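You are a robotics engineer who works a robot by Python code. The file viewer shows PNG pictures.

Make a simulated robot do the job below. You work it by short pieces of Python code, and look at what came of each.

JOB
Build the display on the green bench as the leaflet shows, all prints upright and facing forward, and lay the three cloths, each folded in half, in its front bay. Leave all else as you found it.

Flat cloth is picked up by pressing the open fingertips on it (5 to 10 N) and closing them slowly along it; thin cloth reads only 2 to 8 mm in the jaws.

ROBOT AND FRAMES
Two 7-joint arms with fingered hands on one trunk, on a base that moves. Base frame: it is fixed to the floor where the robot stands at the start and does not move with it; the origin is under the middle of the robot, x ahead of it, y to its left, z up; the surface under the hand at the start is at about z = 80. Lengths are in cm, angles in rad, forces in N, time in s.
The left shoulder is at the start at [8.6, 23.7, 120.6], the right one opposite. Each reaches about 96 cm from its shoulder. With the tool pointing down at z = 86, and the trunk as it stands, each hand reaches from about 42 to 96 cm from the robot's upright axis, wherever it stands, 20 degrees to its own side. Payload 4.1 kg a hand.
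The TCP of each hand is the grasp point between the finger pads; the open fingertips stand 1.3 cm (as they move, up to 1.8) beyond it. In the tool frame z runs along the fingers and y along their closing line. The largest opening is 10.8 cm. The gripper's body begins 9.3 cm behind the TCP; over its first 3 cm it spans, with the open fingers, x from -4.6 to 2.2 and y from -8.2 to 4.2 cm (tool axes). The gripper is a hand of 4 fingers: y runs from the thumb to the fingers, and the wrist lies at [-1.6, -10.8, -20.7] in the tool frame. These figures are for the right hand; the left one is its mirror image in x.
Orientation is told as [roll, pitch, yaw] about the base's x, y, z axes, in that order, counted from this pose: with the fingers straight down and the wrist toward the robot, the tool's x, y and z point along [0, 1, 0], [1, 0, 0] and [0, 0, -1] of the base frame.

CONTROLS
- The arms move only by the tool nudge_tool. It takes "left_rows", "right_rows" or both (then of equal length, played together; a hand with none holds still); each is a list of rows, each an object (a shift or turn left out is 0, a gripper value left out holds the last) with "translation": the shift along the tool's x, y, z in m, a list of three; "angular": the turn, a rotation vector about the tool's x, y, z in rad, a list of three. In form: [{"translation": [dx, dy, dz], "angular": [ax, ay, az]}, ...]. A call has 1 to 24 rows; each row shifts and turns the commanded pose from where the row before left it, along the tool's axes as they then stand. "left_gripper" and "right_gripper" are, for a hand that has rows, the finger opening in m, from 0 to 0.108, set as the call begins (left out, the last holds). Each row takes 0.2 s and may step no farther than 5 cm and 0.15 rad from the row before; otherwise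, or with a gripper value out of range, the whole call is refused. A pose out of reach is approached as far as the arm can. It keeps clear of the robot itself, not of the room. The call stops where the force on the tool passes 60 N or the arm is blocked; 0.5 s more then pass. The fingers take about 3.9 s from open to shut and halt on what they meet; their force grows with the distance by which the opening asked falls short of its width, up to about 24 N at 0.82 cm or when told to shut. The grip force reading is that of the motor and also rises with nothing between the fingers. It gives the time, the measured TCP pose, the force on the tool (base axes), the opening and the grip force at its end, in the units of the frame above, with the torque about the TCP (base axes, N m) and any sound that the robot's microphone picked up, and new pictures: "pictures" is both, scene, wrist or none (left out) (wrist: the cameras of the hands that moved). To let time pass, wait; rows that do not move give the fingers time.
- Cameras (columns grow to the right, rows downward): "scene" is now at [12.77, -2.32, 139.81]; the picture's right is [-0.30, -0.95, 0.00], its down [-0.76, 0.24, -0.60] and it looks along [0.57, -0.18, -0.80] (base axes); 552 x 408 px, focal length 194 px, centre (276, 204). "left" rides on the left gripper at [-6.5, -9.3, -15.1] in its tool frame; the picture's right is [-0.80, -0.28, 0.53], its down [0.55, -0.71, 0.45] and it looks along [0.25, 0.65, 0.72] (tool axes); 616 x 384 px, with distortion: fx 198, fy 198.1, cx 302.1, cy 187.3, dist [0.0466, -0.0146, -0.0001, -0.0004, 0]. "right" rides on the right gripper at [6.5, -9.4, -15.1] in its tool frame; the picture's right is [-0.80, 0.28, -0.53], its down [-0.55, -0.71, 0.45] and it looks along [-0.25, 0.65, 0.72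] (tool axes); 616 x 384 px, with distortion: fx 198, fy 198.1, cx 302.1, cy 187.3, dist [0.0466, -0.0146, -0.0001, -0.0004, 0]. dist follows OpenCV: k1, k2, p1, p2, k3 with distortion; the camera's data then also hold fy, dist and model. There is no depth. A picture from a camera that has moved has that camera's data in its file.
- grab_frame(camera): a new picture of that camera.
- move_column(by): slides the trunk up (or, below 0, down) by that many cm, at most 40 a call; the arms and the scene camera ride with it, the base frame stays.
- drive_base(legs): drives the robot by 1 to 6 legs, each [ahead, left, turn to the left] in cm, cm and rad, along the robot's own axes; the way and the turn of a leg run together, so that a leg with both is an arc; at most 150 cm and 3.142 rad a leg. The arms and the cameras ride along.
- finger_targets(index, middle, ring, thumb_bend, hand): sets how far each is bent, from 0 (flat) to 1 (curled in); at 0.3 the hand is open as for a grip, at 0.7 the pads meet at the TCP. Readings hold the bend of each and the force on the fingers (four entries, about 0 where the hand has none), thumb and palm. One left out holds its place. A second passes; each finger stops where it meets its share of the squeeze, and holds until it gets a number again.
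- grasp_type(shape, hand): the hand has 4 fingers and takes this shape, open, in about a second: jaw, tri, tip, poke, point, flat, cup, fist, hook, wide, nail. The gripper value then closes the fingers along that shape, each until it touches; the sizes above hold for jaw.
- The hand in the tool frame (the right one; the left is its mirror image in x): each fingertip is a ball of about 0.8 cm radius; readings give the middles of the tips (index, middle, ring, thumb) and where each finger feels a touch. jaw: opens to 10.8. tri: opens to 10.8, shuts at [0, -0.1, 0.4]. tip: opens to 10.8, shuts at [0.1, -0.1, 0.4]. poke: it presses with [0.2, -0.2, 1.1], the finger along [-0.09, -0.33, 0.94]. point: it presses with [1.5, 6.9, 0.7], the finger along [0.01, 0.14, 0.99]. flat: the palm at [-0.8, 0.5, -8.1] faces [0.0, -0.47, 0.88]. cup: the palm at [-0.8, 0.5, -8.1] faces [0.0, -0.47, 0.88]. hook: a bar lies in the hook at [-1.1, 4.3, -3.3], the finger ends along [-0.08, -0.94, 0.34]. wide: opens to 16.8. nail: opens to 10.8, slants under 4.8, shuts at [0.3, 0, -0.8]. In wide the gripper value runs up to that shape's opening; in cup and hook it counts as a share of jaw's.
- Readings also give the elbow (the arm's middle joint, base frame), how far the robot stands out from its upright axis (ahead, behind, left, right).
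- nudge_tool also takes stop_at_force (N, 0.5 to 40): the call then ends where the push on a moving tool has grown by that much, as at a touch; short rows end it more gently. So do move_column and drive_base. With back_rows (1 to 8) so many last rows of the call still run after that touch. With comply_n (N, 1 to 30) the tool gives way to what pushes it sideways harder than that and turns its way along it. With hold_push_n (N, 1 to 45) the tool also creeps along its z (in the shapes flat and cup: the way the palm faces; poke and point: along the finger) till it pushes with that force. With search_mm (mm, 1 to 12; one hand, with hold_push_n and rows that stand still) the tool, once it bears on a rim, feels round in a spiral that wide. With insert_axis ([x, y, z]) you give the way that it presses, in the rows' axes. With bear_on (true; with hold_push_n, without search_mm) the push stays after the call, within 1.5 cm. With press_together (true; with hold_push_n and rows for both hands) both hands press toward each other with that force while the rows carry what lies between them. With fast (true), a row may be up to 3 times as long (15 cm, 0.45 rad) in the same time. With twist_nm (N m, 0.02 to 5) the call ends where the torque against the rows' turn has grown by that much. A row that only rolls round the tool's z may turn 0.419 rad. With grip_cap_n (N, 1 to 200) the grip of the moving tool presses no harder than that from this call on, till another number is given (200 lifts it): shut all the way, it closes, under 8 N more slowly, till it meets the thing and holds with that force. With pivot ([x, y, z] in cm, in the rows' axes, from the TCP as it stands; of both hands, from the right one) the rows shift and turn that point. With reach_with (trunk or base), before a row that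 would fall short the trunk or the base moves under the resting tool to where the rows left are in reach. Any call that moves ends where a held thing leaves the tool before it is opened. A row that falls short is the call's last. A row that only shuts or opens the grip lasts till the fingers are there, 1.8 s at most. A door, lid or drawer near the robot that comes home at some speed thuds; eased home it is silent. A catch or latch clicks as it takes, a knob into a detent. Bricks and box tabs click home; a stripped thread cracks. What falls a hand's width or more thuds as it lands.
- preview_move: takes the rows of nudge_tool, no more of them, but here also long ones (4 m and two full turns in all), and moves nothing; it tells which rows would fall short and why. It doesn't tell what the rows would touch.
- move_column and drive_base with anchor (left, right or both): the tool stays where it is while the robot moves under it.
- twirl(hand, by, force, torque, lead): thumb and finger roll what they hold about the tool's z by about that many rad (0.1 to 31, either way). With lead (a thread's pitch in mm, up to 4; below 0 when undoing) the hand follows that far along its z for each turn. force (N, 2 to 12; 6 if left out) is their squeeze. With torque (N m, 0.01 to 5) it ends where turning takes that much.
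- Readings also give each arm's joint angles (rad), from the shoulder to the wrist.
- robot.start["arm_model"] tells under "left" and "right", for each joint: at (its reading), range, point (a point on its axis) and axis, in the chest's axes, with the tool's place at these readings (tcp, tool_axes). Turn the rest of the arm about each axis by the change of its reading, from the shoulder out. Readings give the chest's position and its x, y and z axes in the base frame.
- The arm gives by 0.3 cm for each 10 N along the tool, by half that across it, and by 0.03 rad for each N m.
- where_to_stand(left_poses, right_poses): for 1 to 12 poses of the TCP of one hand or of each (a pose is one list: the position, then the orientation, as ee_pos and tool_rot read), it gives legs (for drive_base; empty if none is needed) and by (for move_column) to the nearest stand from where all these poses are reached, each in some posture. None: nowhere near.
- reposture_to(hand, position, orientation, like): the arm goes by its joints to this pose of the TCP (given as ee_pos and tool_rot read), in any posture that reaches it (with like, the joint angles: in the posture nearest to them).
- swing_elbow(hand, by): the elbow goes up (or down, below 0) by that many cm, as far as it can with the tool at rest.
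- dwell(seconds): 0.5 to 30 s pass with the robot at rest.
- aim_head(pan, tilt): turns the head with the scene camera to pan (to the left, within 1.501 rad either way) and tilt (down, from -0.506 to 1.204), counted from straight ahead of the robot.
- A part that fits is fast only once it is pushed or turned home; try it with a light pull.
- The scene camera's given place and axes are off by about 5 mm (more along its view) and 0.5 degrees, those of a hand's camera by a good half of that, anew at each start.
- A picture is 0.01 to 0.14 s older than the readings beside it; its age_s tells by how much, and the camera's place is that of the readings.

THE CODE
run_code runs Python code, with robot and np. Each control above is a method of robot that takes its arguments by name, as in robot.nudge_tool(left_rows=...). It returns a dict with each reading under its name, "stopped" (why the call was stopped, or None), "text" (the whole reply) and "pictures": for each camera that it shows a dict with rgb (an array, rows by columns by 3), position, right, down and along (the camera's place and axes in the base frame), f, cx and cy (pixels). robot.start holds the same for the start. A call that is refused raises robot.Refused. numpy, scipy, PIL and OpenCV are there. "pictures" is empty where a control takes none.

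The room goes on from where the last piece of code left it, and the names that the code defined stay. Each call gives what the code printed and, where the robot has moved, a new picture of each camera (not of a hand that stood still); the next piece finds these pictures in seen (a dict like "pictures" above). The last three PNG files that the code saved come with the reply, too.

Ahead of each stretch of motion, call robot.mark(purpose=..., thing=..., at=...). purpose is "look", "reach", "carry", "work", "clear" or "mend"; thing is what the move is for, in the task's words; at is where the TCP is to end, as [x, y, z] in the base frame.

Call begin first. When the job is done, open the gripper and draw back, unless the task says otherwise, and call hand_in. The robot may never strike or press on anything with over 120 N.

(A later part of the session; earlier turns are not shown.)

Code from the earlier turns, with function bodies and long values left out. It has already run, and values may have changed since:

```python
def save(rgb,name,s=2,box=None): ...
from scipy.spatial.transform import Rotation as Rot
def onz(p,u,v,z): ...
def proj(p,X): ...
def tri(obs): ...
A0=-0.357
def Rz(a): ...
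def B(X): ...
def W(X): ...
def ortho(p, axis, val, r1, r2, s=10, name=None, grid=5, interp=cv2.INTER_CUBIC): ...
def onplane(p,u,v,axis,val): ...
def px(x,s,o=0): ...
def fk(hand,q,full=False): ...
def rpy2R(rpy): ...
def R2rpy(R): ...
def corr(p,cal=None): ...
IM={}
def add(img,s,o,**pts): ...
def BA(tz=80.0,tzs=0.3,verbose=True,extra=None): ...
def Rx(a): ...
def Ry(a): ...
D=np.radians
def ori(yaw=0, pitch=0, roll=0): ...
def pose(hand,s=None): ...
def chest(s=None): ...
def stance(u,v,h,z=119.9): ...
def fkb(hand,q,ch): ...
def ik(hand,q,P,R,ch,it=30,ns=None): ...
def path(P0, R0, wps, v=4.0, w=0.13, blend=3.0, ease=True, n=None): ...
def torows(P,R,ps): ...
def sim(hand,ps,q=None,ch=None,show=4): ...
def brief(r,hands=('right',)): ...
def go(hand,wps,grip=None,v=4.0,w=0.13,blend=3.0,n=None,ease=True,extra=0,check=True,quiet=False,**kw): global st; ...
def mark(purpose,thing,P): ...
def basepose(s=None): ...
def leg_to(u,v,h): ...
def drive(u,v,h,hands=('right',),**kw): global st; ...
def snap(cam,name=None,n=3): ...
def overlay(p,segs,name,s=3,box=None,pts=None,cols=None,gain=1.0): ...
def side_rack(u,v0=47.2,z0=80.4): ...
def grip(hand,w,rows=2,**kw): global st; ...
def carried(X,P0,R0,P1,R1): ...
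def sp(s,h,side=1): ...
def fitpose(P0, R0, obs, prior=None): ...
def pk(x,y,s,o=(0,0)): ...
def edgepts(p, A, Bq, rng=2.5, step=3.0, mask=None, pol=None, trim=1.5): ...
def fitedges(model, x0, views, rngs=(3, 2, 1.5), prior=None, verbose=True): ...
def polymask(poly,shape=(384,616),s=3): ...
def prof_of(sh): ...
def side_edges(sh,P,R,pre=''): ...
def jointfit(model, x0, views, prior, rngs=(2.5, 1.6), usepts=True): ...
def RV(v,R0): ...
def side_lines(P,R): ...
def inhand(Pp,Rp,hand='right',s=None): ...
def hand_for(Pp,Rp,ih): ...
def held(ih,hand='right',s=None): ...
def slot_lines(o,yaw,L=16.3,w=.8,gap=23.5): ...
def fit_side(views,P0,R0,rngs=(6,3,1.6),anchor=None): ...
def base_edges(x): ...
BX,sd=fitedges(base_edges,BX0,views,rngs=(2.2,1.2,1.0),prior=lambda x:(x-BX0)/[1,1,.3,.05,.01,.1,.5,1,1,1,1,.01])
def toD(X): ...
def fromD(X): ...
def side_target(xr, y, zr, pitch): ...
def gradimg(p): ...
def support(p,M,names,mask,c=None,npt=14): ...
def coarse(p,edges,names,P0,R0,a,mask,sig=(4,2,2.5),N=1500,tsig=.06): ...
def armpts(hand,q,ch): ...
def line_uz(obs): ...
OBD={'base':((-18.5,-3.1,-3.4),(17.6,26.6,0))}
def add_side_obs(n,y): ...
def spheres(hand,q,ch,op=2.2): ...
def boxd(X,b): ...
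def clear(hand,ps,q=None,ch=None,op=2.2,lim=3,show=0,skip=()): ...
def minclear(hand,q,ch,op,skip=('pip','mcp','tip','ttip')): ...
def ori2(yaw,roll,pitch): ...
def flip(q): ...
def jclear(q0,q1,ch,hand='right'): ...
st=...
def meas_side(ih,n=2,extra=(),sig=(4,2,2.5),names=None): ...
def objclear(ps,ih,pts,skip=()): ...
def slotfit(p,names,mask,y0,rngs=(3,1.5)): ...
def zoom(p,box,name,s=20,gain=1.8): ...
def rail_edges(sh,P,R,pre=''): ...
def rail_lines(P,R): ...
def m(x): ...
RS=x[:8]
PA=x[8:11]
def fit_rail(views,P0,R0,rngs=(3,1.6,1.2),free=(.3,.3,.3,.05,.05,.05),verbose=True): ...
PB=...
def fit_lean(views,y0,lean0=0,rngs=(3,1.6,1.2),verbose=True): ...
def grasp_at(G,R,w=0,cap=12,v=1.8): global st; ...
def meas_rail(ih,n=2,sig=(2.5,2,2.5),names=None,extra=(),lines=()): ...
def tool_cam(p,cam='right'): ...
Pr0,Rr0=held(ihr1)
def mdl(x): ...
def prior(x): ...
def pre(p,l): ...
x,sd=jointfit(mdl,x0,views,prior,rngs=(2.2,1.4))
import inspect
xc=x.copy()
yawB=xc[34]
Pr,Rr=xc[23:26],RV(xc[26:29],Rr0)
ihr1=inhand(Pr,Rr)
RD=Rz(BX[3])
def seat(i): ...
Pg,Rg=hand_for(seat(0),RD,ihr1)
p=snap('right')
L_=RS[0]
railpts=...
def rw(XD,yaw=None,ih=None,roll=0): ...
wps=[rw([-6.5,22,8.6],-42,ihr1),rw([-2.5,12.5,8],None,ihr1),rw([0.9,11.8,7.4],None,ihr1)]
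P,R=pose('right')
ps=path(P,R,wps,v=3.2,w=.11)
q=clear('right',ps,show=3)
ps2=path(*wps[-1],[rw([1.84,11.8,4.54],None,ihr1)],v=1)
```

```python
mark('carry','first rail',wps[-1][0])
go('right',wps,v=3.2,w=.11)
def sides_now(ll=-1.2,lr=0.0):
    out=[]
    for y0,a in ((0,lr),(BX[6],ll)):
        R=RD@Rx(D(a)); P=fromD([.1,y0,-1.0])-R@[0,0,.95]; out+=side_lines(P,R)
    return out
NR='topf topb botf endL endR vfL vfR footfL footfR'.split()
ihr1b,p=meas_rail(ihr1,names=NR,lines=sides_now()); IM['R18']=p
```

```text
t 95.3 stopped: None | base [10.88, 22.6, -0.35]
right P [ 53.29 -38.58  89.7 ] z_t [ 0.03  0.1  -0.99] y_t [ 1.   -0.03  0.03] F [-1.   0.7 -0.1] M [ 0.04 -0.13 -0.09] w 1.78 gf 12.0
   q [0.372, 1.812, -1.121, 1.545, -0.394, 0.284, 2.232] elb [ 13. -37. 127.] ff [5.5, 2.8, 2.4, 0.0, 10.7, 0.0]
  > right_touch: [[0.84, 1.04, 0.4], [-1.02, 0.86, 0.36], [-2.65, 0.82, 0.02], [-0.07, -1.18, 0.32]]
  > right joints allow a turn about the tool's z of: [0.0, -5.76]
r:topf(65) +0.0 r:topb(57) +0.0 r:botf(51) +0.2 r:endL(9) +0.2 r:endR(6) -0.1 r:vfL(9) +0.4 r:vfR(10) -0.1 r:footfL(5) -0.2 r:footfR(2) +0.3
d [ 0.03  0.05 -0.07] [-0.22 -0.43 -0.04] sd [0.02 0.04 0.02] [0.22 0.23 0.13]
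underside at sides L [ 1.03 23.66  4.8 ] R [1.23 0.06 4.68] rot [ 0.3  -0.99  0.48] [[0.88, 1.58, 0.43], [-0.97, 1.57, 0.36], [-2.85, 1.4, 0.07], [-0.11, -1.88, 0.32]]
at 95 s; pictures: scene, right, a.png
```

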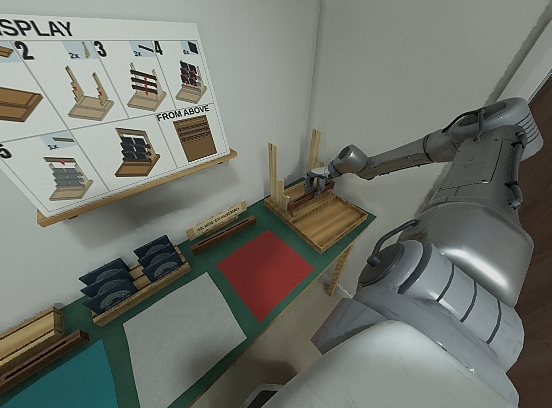

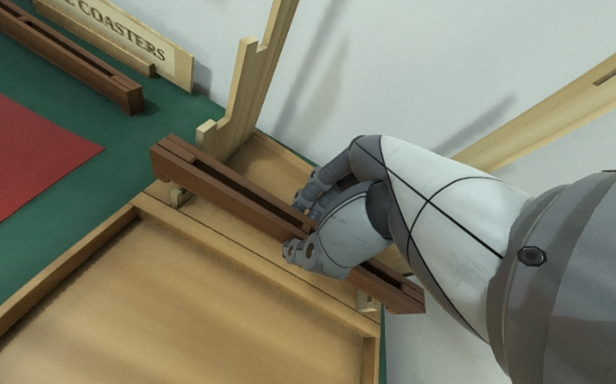

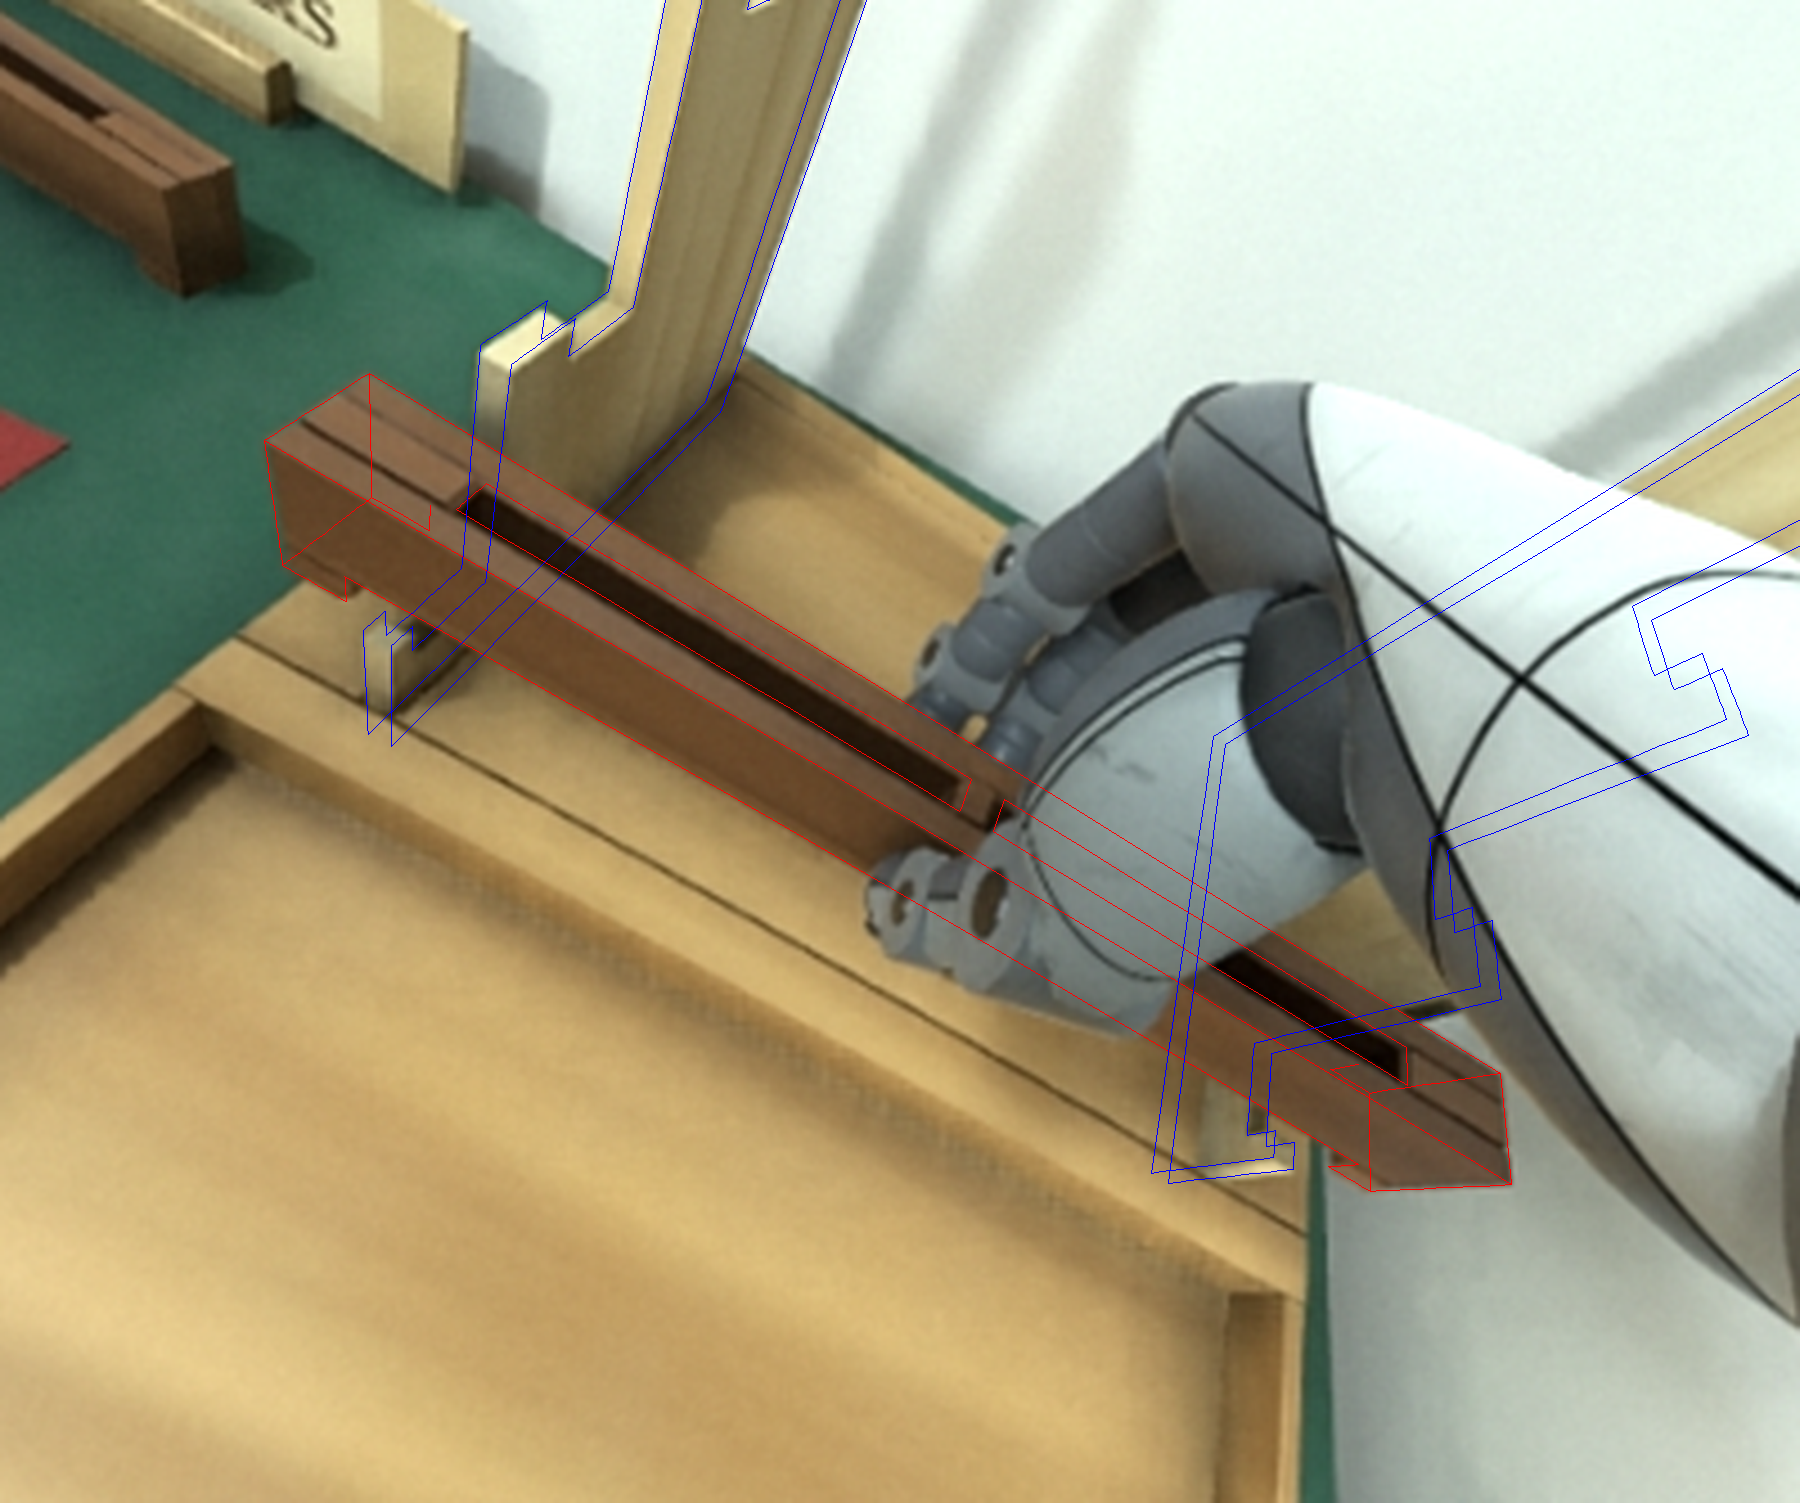

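```python
ih=ihr1b
wps=[rw([1.88,11.83,6.5],None,ih),rw([1.88,11.83,4.55],None,ih)]
mark('carry','first rail',wps[-1][0])
go('right',wps,v=.45,blend=.25,stop_at_force=6)
ihr1c,p=meas_rail(ih,names=NR,lines=sides_now(),sig=(1,1,1)); IM['R19']=p
```

```text
t 97.8 stopped: None | base [10.88, 22.6, -0.35]
right P [ 54.06 -38.72  86.86] z_t [ 0.01  0.09 -1.  ] y_t [ 1.   -0.03  0.01] F [ 1.4 -0.6 -1.6] M [0.32 0.11 0.22] w 1.78 gf 12.7
   q [0.375, 1.735, -1.103, 1.464, -0.534, 0.314, 2.334] elb [ 14. -37. 124.] ff [5.7, 2.9, 2.3, 0.0, 10.9, 0.1]
  > right_touch: [[0.91, 1.0, 0.36], [-0.96, 0.91, 0.36], [-2.62, 0.84, -0.08], [-0.19, -1.33, 0.34]]
  > right joints allow a turn about the tool's z of: [0.0, -1.92]
r:topf(69) +0.0 r:topb(53) +0.0 r:botf(42) +0.2 r:endL(9) +0.3 r:endR(6) -0.1 r:vfL(9) +0.3 r:vfR(10) -0.1 r:footfL(4) -0.2 r:footfR(2) +0.2
d [0.02 0.04 0.03] [-0.52 -1.15  0.12] sd [0.02 0.04 0.02] [0.22 0.25 0.13]
underside at sides L [ 1.79 23.6   1.97] R [ 1.97 -0.    1.82] rot [0.37 0.45 0.44] [[0.87, 1.49, 0.41], [-0.97, 1.57, 0.36], [-2.85, 1.4, 0.07], [-0.11, -1.88, 0.32]]
at 98 s; pictures: scene, right, a.png
```

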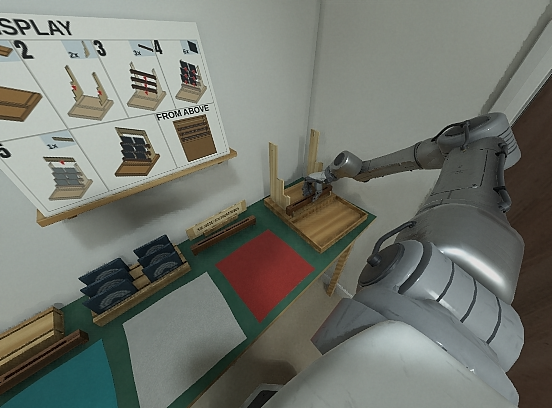

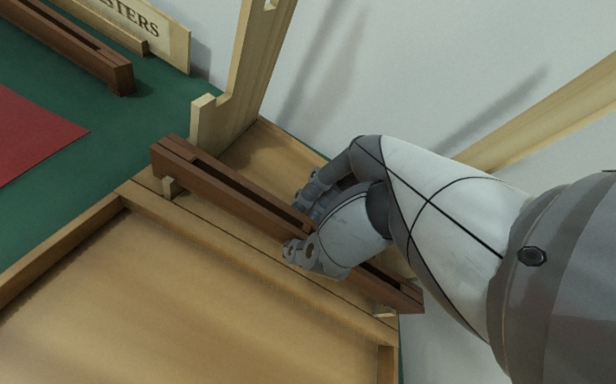

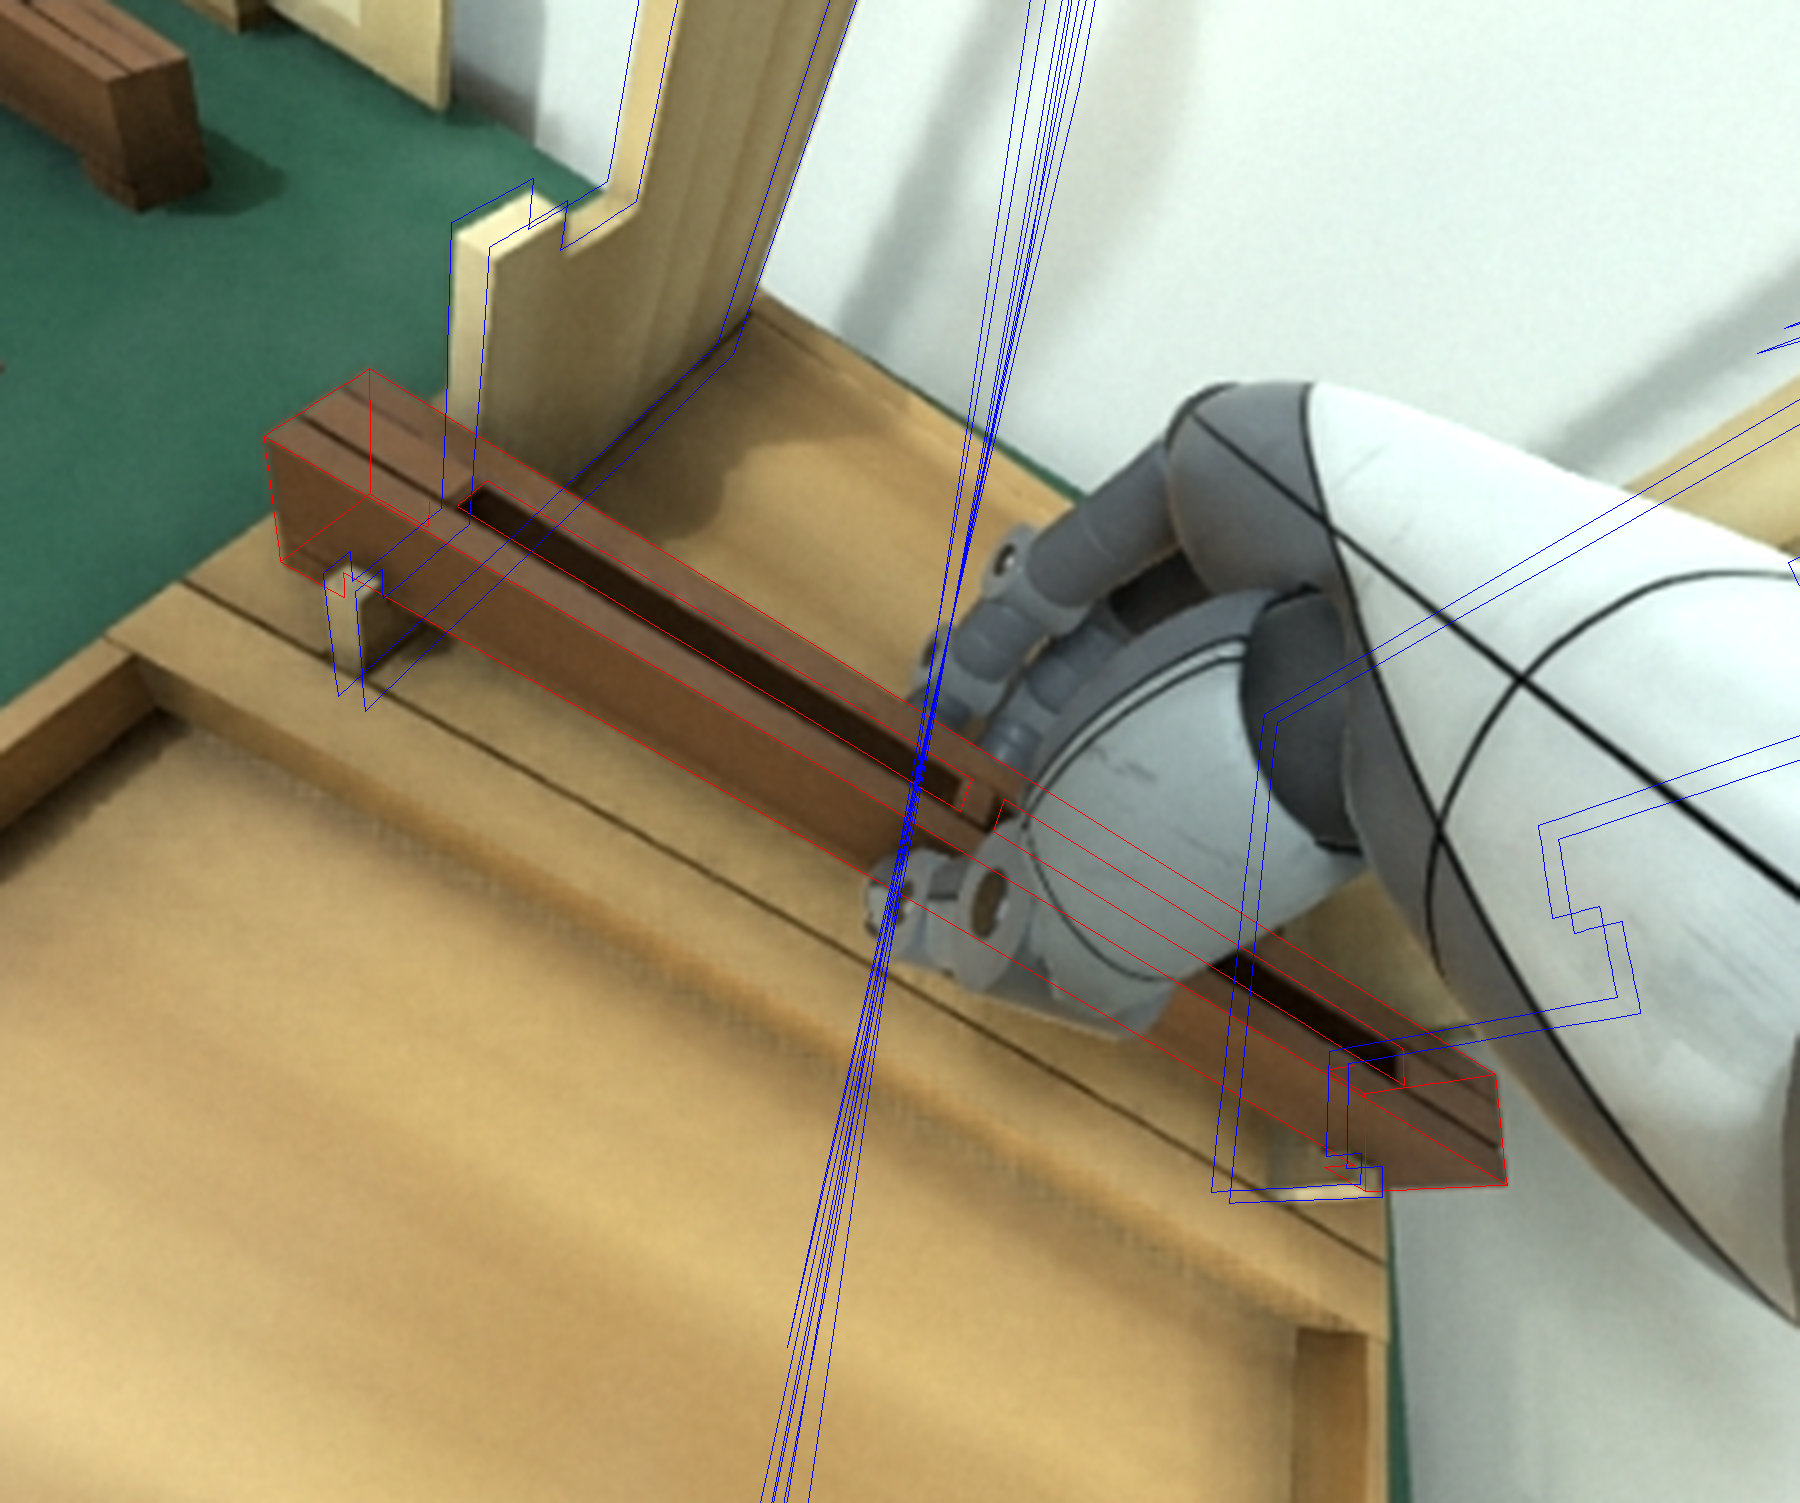

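```python
P,R=pose('right')
go('right',[(P+[0,0,-.5],R)],n=4,ease=False,stop_at_force=5)
ihr1d,p=meas_rail(ihr1c,names=NR,sig=(1,1,1)); IM['R20']=p
```

```text
t 99.1 stopped: stopped in row 4 (right hand): the force on the tool changed by as much as was asked; the commanded pose now lies on the row's line, as far along as the tool got | base [10.88, 22.6, -0.35]
right P [ 54.1  -38.71  86.81] z_t [ 0.01  0.09 -1.  ] y_t [ 1.   -0.03  0.01] F [-0.2  0.  -0.6] M [ 0.19 -0.03  0.09] w 1.92 gf 12.0
   q [0.379, 1.735, -1.105, 1.463, -0.538, 0.312, 2.335] elb [ 14. -37. 124.] ff [5.4, 2.3, 2.1, 0.1, 10.1, 0.0]
  > right_touch: [[0.93, 1.1, 0.46], [-0.95, 0.9, 0.42], [-2.65, 0.82, -0.09], [-0.17, -1.26, 0.13]]
  > right joints allow a turn about the tool's z of: [0.0, -1.92]
  > stopped in row 4 (right hand): the force on the tool changed by as much as was asked; the commanded pose now lies on the row's line, as far along as the tool got
r:topf(67) -0.0 r:topb(53) +0.1 r:botf(42) +0.2 r:endL(9) +0.3 r:endR(7) -0.1 r:vfL(9) +0.2 r:vfR(10) -0.1 r:footfL(4) -0.3 r:footfR(2) +0.2
d [-0.01 -0.02  0.04] [-0.05  0.3   0.11] sd [0.02 0.04 0.02] [0.22 0.23 0.13]
underside at sides L [ 1.8  23.6   1.97] R [2.   0.   1.81] rot [0.37 0.57 0.48] [[0.87, 1.49, 0.41], [-0.97, 1.57, 0.36], [-2.85, 1.4, 0.07], [-0.11, -1.79, 0.17]]
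at 99 s; pictures: scene, a.png
```

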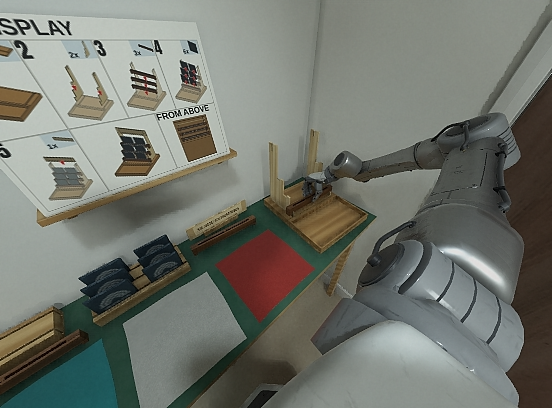

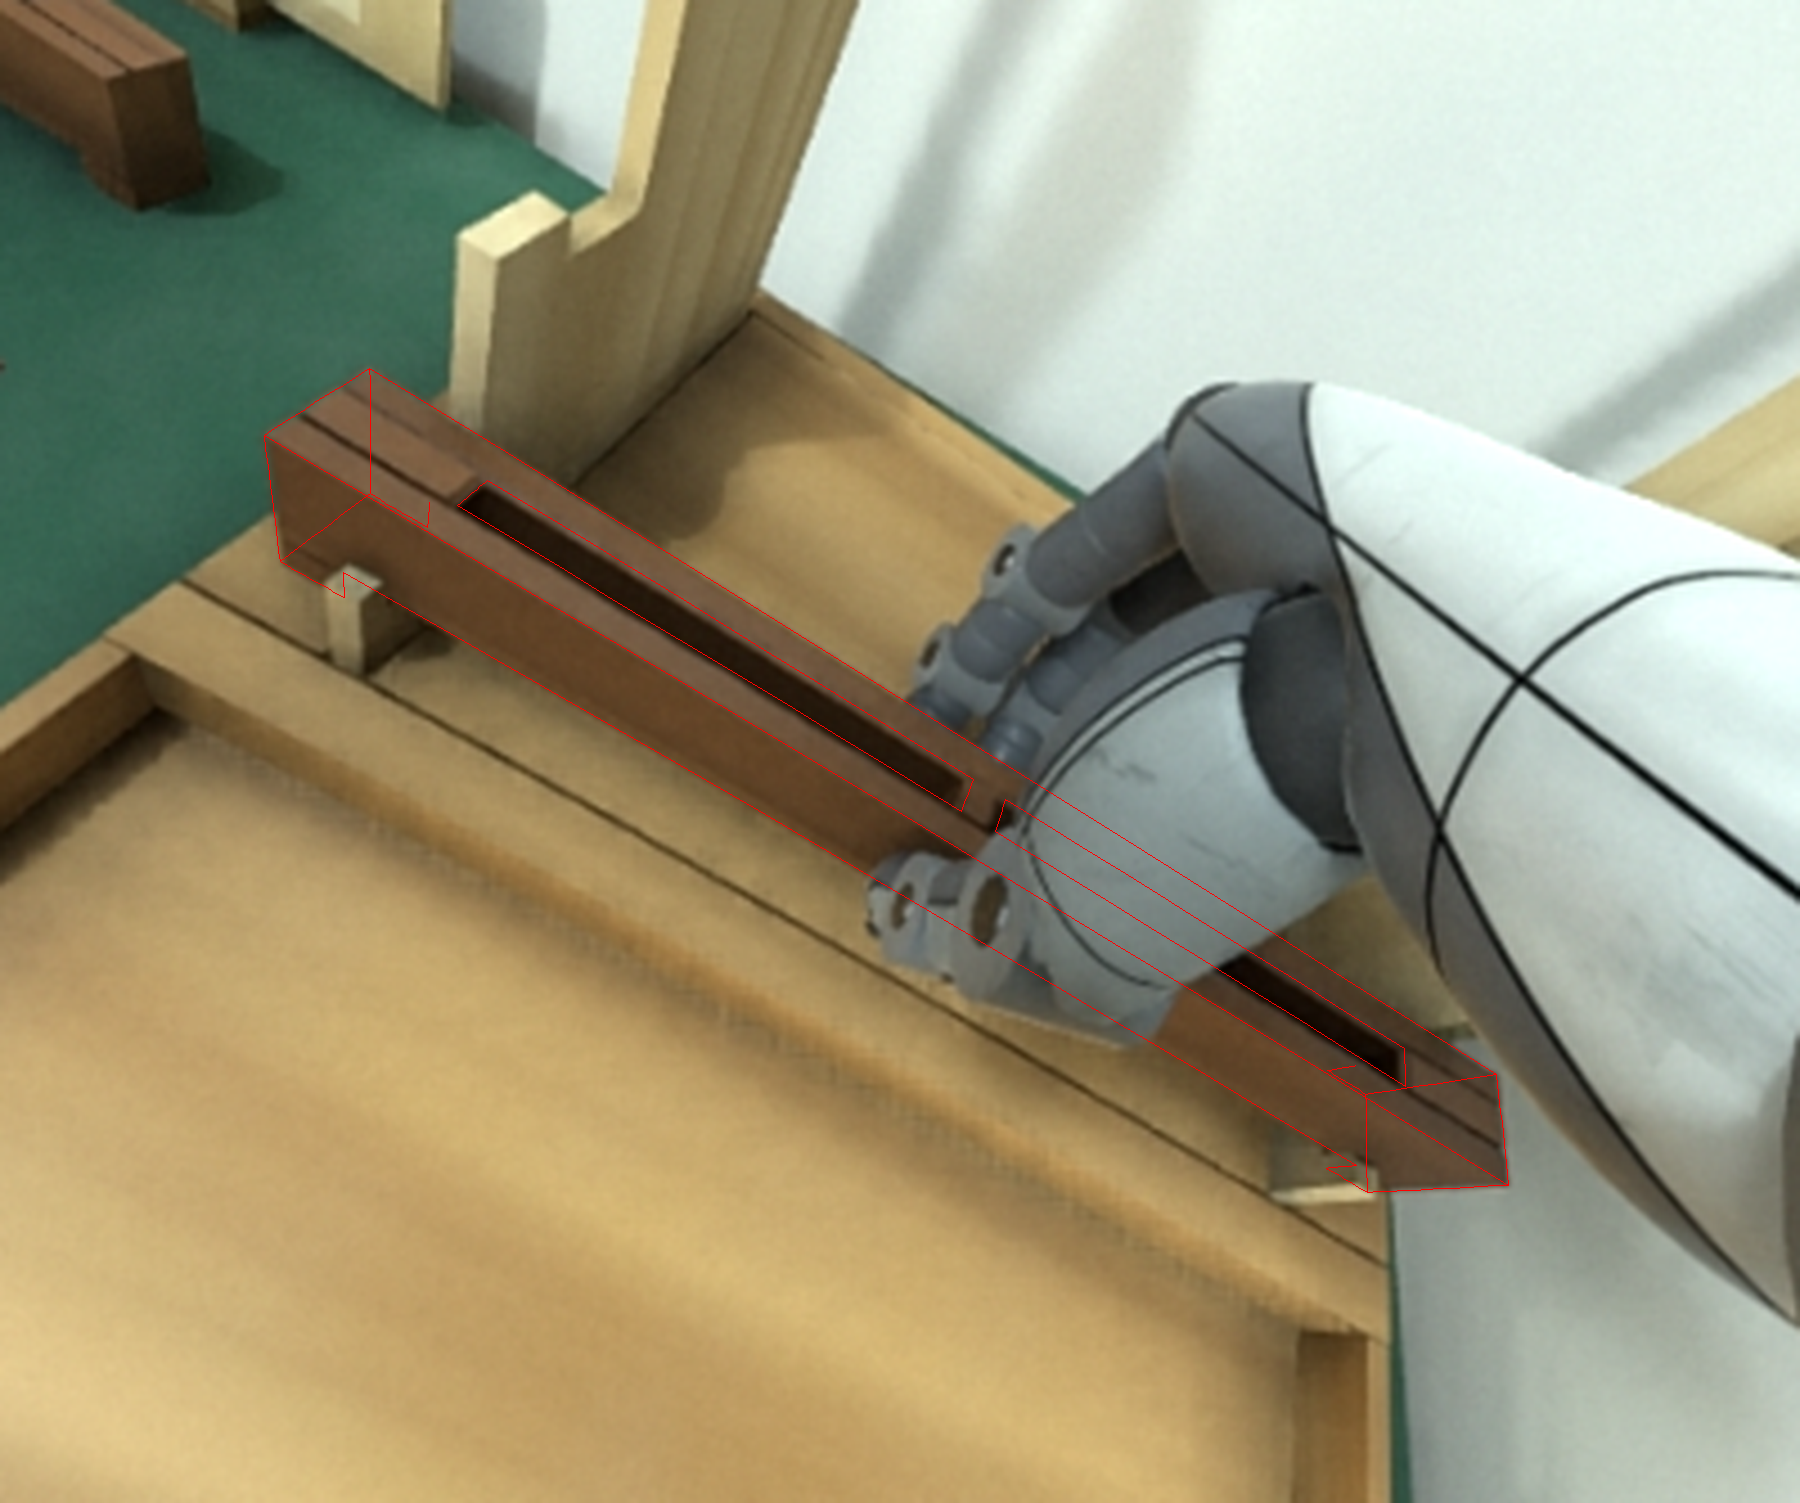

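```python
OBD['rail1']=((0.7,-1.8,0.9),(3.0,25.4,4.65))
RB=Rz(yawB); print(PB,np.degrees(yawB))
GB=PB+RB@[0.2,0.1,-1.05]; RgB=RB@ori(0,0,0)
print(GB,RgB)
P,R=pose('right')
wps=[(P+[-.3,0,4.5],R),(np.array([50,-27,94.5]),RgB),(np.array([57,-10,93]),RgB),(GB+[-1,0,5.5],RgB)]
ps=path(P,R,wps,v=4.5)
q=clear('right',ps,op=3.8,show=3)
ps2=path(*wps[-1],[(GB+[0,0,2.8],RgB),(GB,RgB)],v=1.5); clear('right',ps2,q=q,op=3.8,show=3)
print(robot.preview_move(right_rows=torows(P,R,ps))['text'])
overlay(IM['R18'],rail_lines(PB,RB),'a.png',5,(0,0,250,150))
```

```text
[65.21 -1.17 83.72] -4.407524488902537
[65.41 -1.09 82.67] [[ 0.08  1.    0.  ]
 [ 1.   -0.08  0.  ]
 [ 0.    0.   -1.  ]]
2 [ 42.5 -47.9  91.8] [ 0.55  1.82 -1.18  1.59 -0.81  0.35  2.63] elb [  3. -39. 128.] err 0.0
5 [ 47.  -35.5  93.4] [ 1.62  1.76 -2.22  1.79 -1.07  0.26  2.9 ] elb [  8. -39. 132.] err 1.1
8 [ 51.6 -23.1  94.2] [ 1.65  1.6  -2.22  1.87 -1.01  0.19  2.9 ] elb [ 14. -39. 132.] err 3.3
11 [ 56.7 -10.9  93. ] [ 1.64  1.31 -2.22  1.85 -0.82  0.05  2.9 ] elb [ 25. -37. 131.] err 5.0
14 [63.5 -2.1 88.7] [ 1.6   0.97 -2.22  1.69 -0.62 -0.08  2.9 ] elb [ 36. -31. 128.] err 4.9
15 [64.4 -1.1 88.2] [ 1.6   0.93 -2.22  1.67 -0.59 -0.09  2.9 ] elb [ 37. -30. 127.] err 4.9
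rows 16 ikerr 5.1 [(('tip', 'sign'), (-0.8, 15)), (('wrist', 'rwall'), (-0.5, 0)), (('fore', 'rwall'), (0.0, 0)), (('tip', 'sLb'), (0.7, 8)), (('pip', 'sLc'), (1.0, 9)), (('mcp', 'rwall'), (1.7, 0)), (('hand', 'rwall'), (2.0, 0)), (('pip', 'rwall'), (2.2, 0)), (('mcp', 'sLc'), (2.4, 10)), (('pip', 'sign'), (2.4, 15))]
2 [65.2 -1.1 85.5] [ 1.55  0.88 -2.22  1.62 -0.59 -0.12  2.9 ] elb [ 38. -29. 125.] err 4.7
5 [65.4 -1.1 82.7] [ 1.5   0.84 -2.22  1.58 -0.59 -0.15  2.9 ] elb [ 39. -28. 123.] err 4.5
rows 6 ikerr 4.8 [(('pip', 'sign'), (-1.0, 3)), (('tip', 'sign'), (-0.8, 0)), (('tip', 'table'), (-0.8, 5)), (('ttip', 'table'), (-0.3, 5)), (('mcp', 'sign'), (1.1, 5)), (('pip', 'table'), (2.4, 5)), (('pip', 'wall'), (2.9, 3))]
right hand would fall short: row 13, 14, 15, 16 (row 13: joint 5, 7 at its end (1 is at the shoulder); short by 4.1 cm and 0.0 rad; another posture of the arm reaches the last pose; with reach_with the robot looks for a place from which the rows are in reach)
right fingertips at the last pose, as now bent (base frame): [[66.0, -5.5, 87.7], [65.7, -7.3, 87.7], [65.3, -9.1, 88.1], [62.5, -5.9, 87.9]]
at 99 s; pictures: scene, a.png
```

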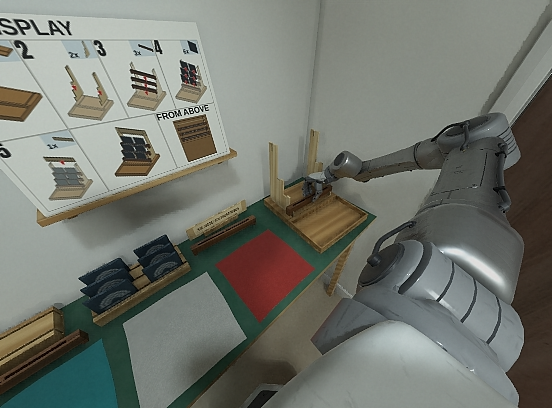

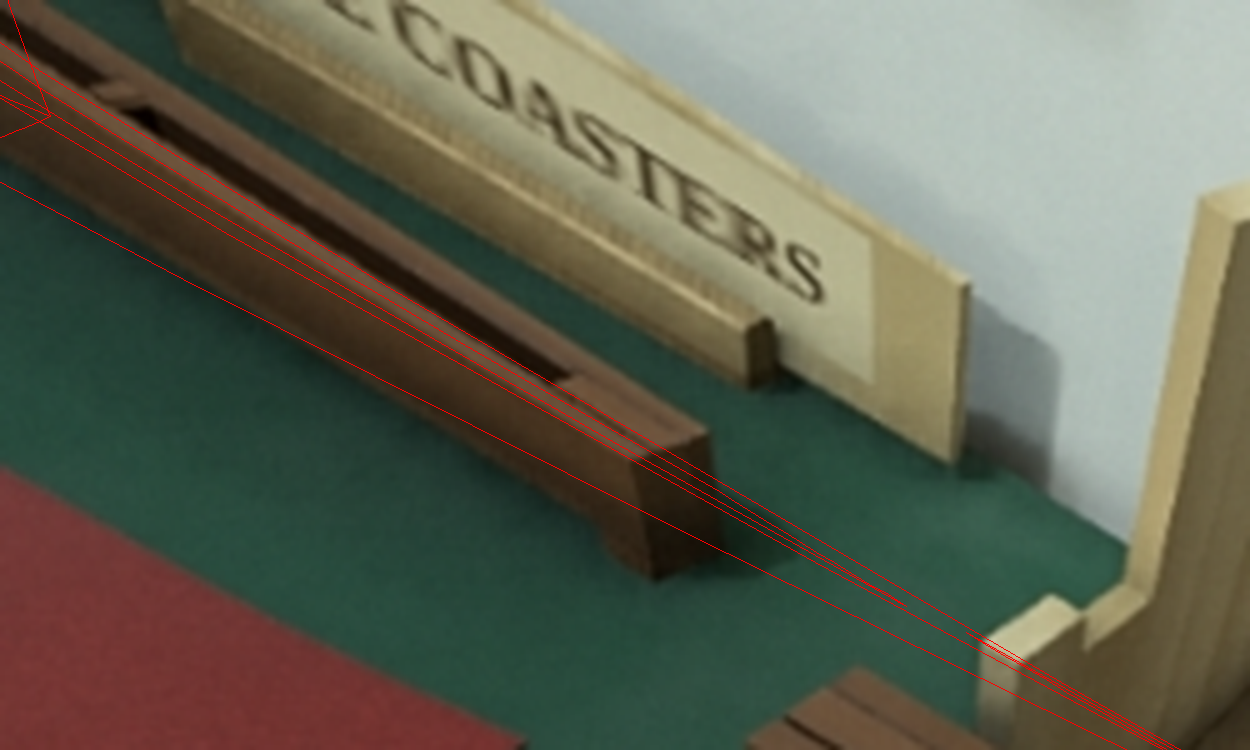

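```python
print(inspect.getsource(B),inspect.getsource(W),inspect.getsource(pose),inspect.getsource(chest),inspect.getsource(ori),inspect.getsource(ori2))
print(A0); RB=Rz(A0); print(pose('right'))
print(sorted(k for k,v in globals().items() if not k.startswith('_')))
```

```text
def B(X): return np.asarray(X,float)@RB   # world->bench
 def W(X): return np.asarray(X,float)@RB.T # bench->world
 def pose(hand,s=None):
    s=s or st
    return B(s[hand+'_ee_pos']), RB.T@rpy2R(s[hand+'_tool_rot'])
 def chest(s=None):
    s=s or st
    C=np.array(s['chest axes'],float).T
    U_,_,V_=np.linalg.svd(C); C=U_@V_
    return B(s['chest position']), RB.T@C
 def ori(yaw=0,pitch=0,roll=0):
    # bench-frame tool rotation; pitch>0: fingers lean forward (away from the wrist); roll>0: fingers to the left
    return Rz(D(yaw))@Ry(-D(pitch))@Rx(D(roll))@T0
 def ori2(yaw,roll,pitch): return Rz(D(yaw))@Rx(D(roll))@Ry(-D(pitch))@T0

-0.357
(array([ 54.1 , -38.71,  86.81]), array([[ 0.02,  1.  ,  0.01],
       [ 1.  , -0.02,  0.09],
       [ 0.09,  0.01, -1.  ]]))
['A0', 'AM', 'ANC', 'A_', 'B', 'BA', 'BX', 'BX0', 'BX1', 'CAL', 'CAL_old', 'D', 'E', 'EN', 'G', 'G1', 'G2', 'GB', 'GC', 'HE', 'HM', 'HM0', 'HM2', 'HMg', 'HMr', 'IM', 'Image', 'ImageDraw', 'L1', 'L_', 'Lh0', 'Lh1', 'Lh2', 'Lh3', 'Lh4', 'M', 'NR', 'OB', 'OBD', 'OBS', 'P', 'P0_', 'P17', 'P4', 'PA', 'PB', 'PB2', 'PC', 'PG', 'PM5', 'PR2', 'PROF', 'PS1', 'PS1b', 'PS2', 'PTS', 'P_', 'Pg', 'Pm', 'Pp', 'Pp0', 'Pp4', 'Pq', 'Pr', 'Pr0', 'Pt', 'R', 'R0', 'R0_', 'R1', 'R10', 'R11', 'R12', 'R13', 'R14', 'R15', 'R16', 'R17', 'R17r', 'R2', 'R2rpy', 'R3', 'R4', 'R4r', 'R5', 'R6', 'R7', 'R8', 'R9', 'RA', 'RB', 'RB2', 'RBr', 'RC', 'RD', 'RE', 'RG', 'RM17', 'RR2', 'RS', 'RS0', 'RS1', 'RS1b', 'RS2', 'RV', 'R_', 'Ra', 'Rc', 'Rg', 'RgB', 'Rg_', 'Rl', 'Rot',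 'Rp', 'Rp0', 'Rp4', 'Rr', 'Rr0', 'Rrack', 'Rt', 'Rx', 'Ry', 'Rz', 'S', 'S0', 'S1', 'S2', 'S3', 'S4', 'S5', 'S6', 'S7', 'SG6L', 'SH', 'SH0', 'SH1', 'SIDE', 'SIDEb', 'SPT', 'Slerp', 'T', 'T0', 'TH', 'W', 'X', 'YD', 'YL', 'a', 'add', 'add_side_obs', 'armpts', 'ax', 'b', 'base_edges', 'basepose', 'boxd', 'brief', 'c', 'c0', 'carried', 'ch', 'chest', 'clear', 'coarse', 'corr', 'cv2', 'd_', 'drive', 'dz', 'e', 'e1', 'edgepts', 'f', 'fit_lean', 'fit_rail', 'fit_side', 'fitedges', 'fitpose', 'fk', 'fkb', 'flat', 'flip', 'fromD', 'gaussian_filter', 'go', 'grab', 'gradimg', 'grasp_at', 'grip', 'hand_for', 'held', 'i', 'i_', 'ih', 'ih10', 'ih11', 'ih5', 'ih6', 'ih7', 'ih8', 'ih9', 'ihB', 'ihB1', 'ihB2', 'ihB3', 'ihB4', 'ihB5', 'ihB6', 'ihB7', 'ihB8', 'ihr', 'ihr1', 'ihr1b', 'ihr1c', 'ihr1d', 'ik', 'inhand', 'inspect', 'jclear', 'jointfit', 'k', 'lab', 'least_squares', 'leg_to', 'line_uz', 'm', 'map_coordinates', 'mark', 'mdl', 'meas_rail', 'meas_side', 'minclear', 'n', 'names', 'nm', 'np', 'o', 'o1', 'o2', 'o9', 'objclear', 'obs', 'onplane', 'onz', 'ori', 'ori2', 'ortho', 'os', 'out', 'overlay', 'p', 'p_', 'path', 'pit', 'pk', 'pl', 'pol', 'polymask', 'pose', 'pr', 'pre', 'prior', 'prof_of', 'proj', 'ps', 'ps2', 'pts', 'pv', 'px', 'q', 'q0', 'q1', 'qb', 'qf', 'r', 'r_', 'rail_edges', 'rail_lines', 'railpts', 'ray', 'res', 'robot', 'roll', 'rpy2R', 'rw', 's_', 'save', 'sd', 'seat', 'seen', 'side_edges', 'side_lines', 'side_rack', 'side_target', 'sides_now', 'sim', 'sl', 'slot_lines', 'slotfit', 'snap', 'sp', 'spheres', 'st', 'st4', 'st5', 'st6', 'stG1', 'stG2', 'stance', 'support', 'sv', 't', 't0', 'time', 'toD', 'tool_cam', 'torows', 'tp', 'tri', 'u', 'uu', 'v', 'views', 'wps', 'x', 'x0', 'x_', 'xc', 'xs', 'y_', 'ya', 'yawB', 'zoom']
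at 99 s; pictures: none, as the robot has not moved
```

```python
RrB=Rz(yawB)
GB=PB+RrB@[0.2,0.1,-1.05]; RgB=RrB@ori(0,0,0)
P,R=pose('right')
wps=[(P+[-.8,0,4.5],R),(np.array([48.5,-28,93]),RgB),(np.array([57,-10,93]),RgB),(GB+[-1,0,5.5],RgB)]
ps=path(P,R,wps,v=4.5)
q=clear('right',ps,op=3.8,show=3)
ps2=path(*wps[-1],[(GB+[0,0,2.8],RgB),(GB,RgB)],v=1.5); clear('right',ps2,q=q,op=3.8,show=3)
print(robot.preview_move(right_rows=torows(P,R,ps))['text'])
overlay(IM['R18'],rail_lines(PB,RrB),'a.png',5,(0,0,250,150))
for j in robot.start['arm_model']['right']['joints'] if 'joints' in robot.start['arm_model']['right'] else []: print(j['range'])
```

```text
2 [ 51.5 -34.7  91.9] [ 0.49  1.89 -1.17  1.67 -0.85  0.28  2.72] elb [ 12. -36. 130.] err 0.0
5 [ 51.  -22.7  93. ] [-0.72  2.39 -0.19  1.99 -0.64 -0.19  2.94] elb [ 22. -27. 142.] err 0.0
8 [ 56.7 -10.8  92.8] [-0.98  2.52  0.26  2.16  0.2  -0.48  2.3 ] elb [ 29. -24. 140.] err 0.0
11 [63.6 -2.1 88.7] [-0.98  2.52  0.39  2.18  0.37 -0.48  2.19] elb [ 29. -24. 140.] err 9.5
12 [64.4 -1.1 88.2] [-0.98  2.52  0.41  2.18  0.38 -0.47  2.18] elb [ 29. -24. 140.] err 10.7
rows 13 ikerr 10.7 [(('tip', 'rail1'), (0.6, 0)), (('ttip', 'rail1'), (0.9, 0)), (('tip', 'sLb'), (2.0, 5))]
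2 [65.2 -1.1 85.5] [-0.98  2.52  0.37  2.16  0.3  -0.44  2.24] elb [ 29. -24. 140.] err 13.1
5 [65.4 -1.1 82.7] [-0.98  2.52  0.33  2.16  0.24 -0.43  2.3 ] elb [ 29. -24. 140.] err 15.3
rows 6 ikerr 15.3 []
right hand would fall short: row 11, 12, 13 (row 11: joint 1, 2 at its end (1 is at the shoulder); short by 3.5 cm and 0.0 rad; another posture of the arm reaches the last pose; with reach_with the robot looks for a place from which the rows are in reach)
right fingertips at the last pose, as now bent (base frame): [[61.8, -23.4, 87.7], [61.0, -25.1, 87.7], [60.2, -26.7, 88.1], [58.4, -22.9, 87.9]]
at 99 s; pictures: scene, a.png
```

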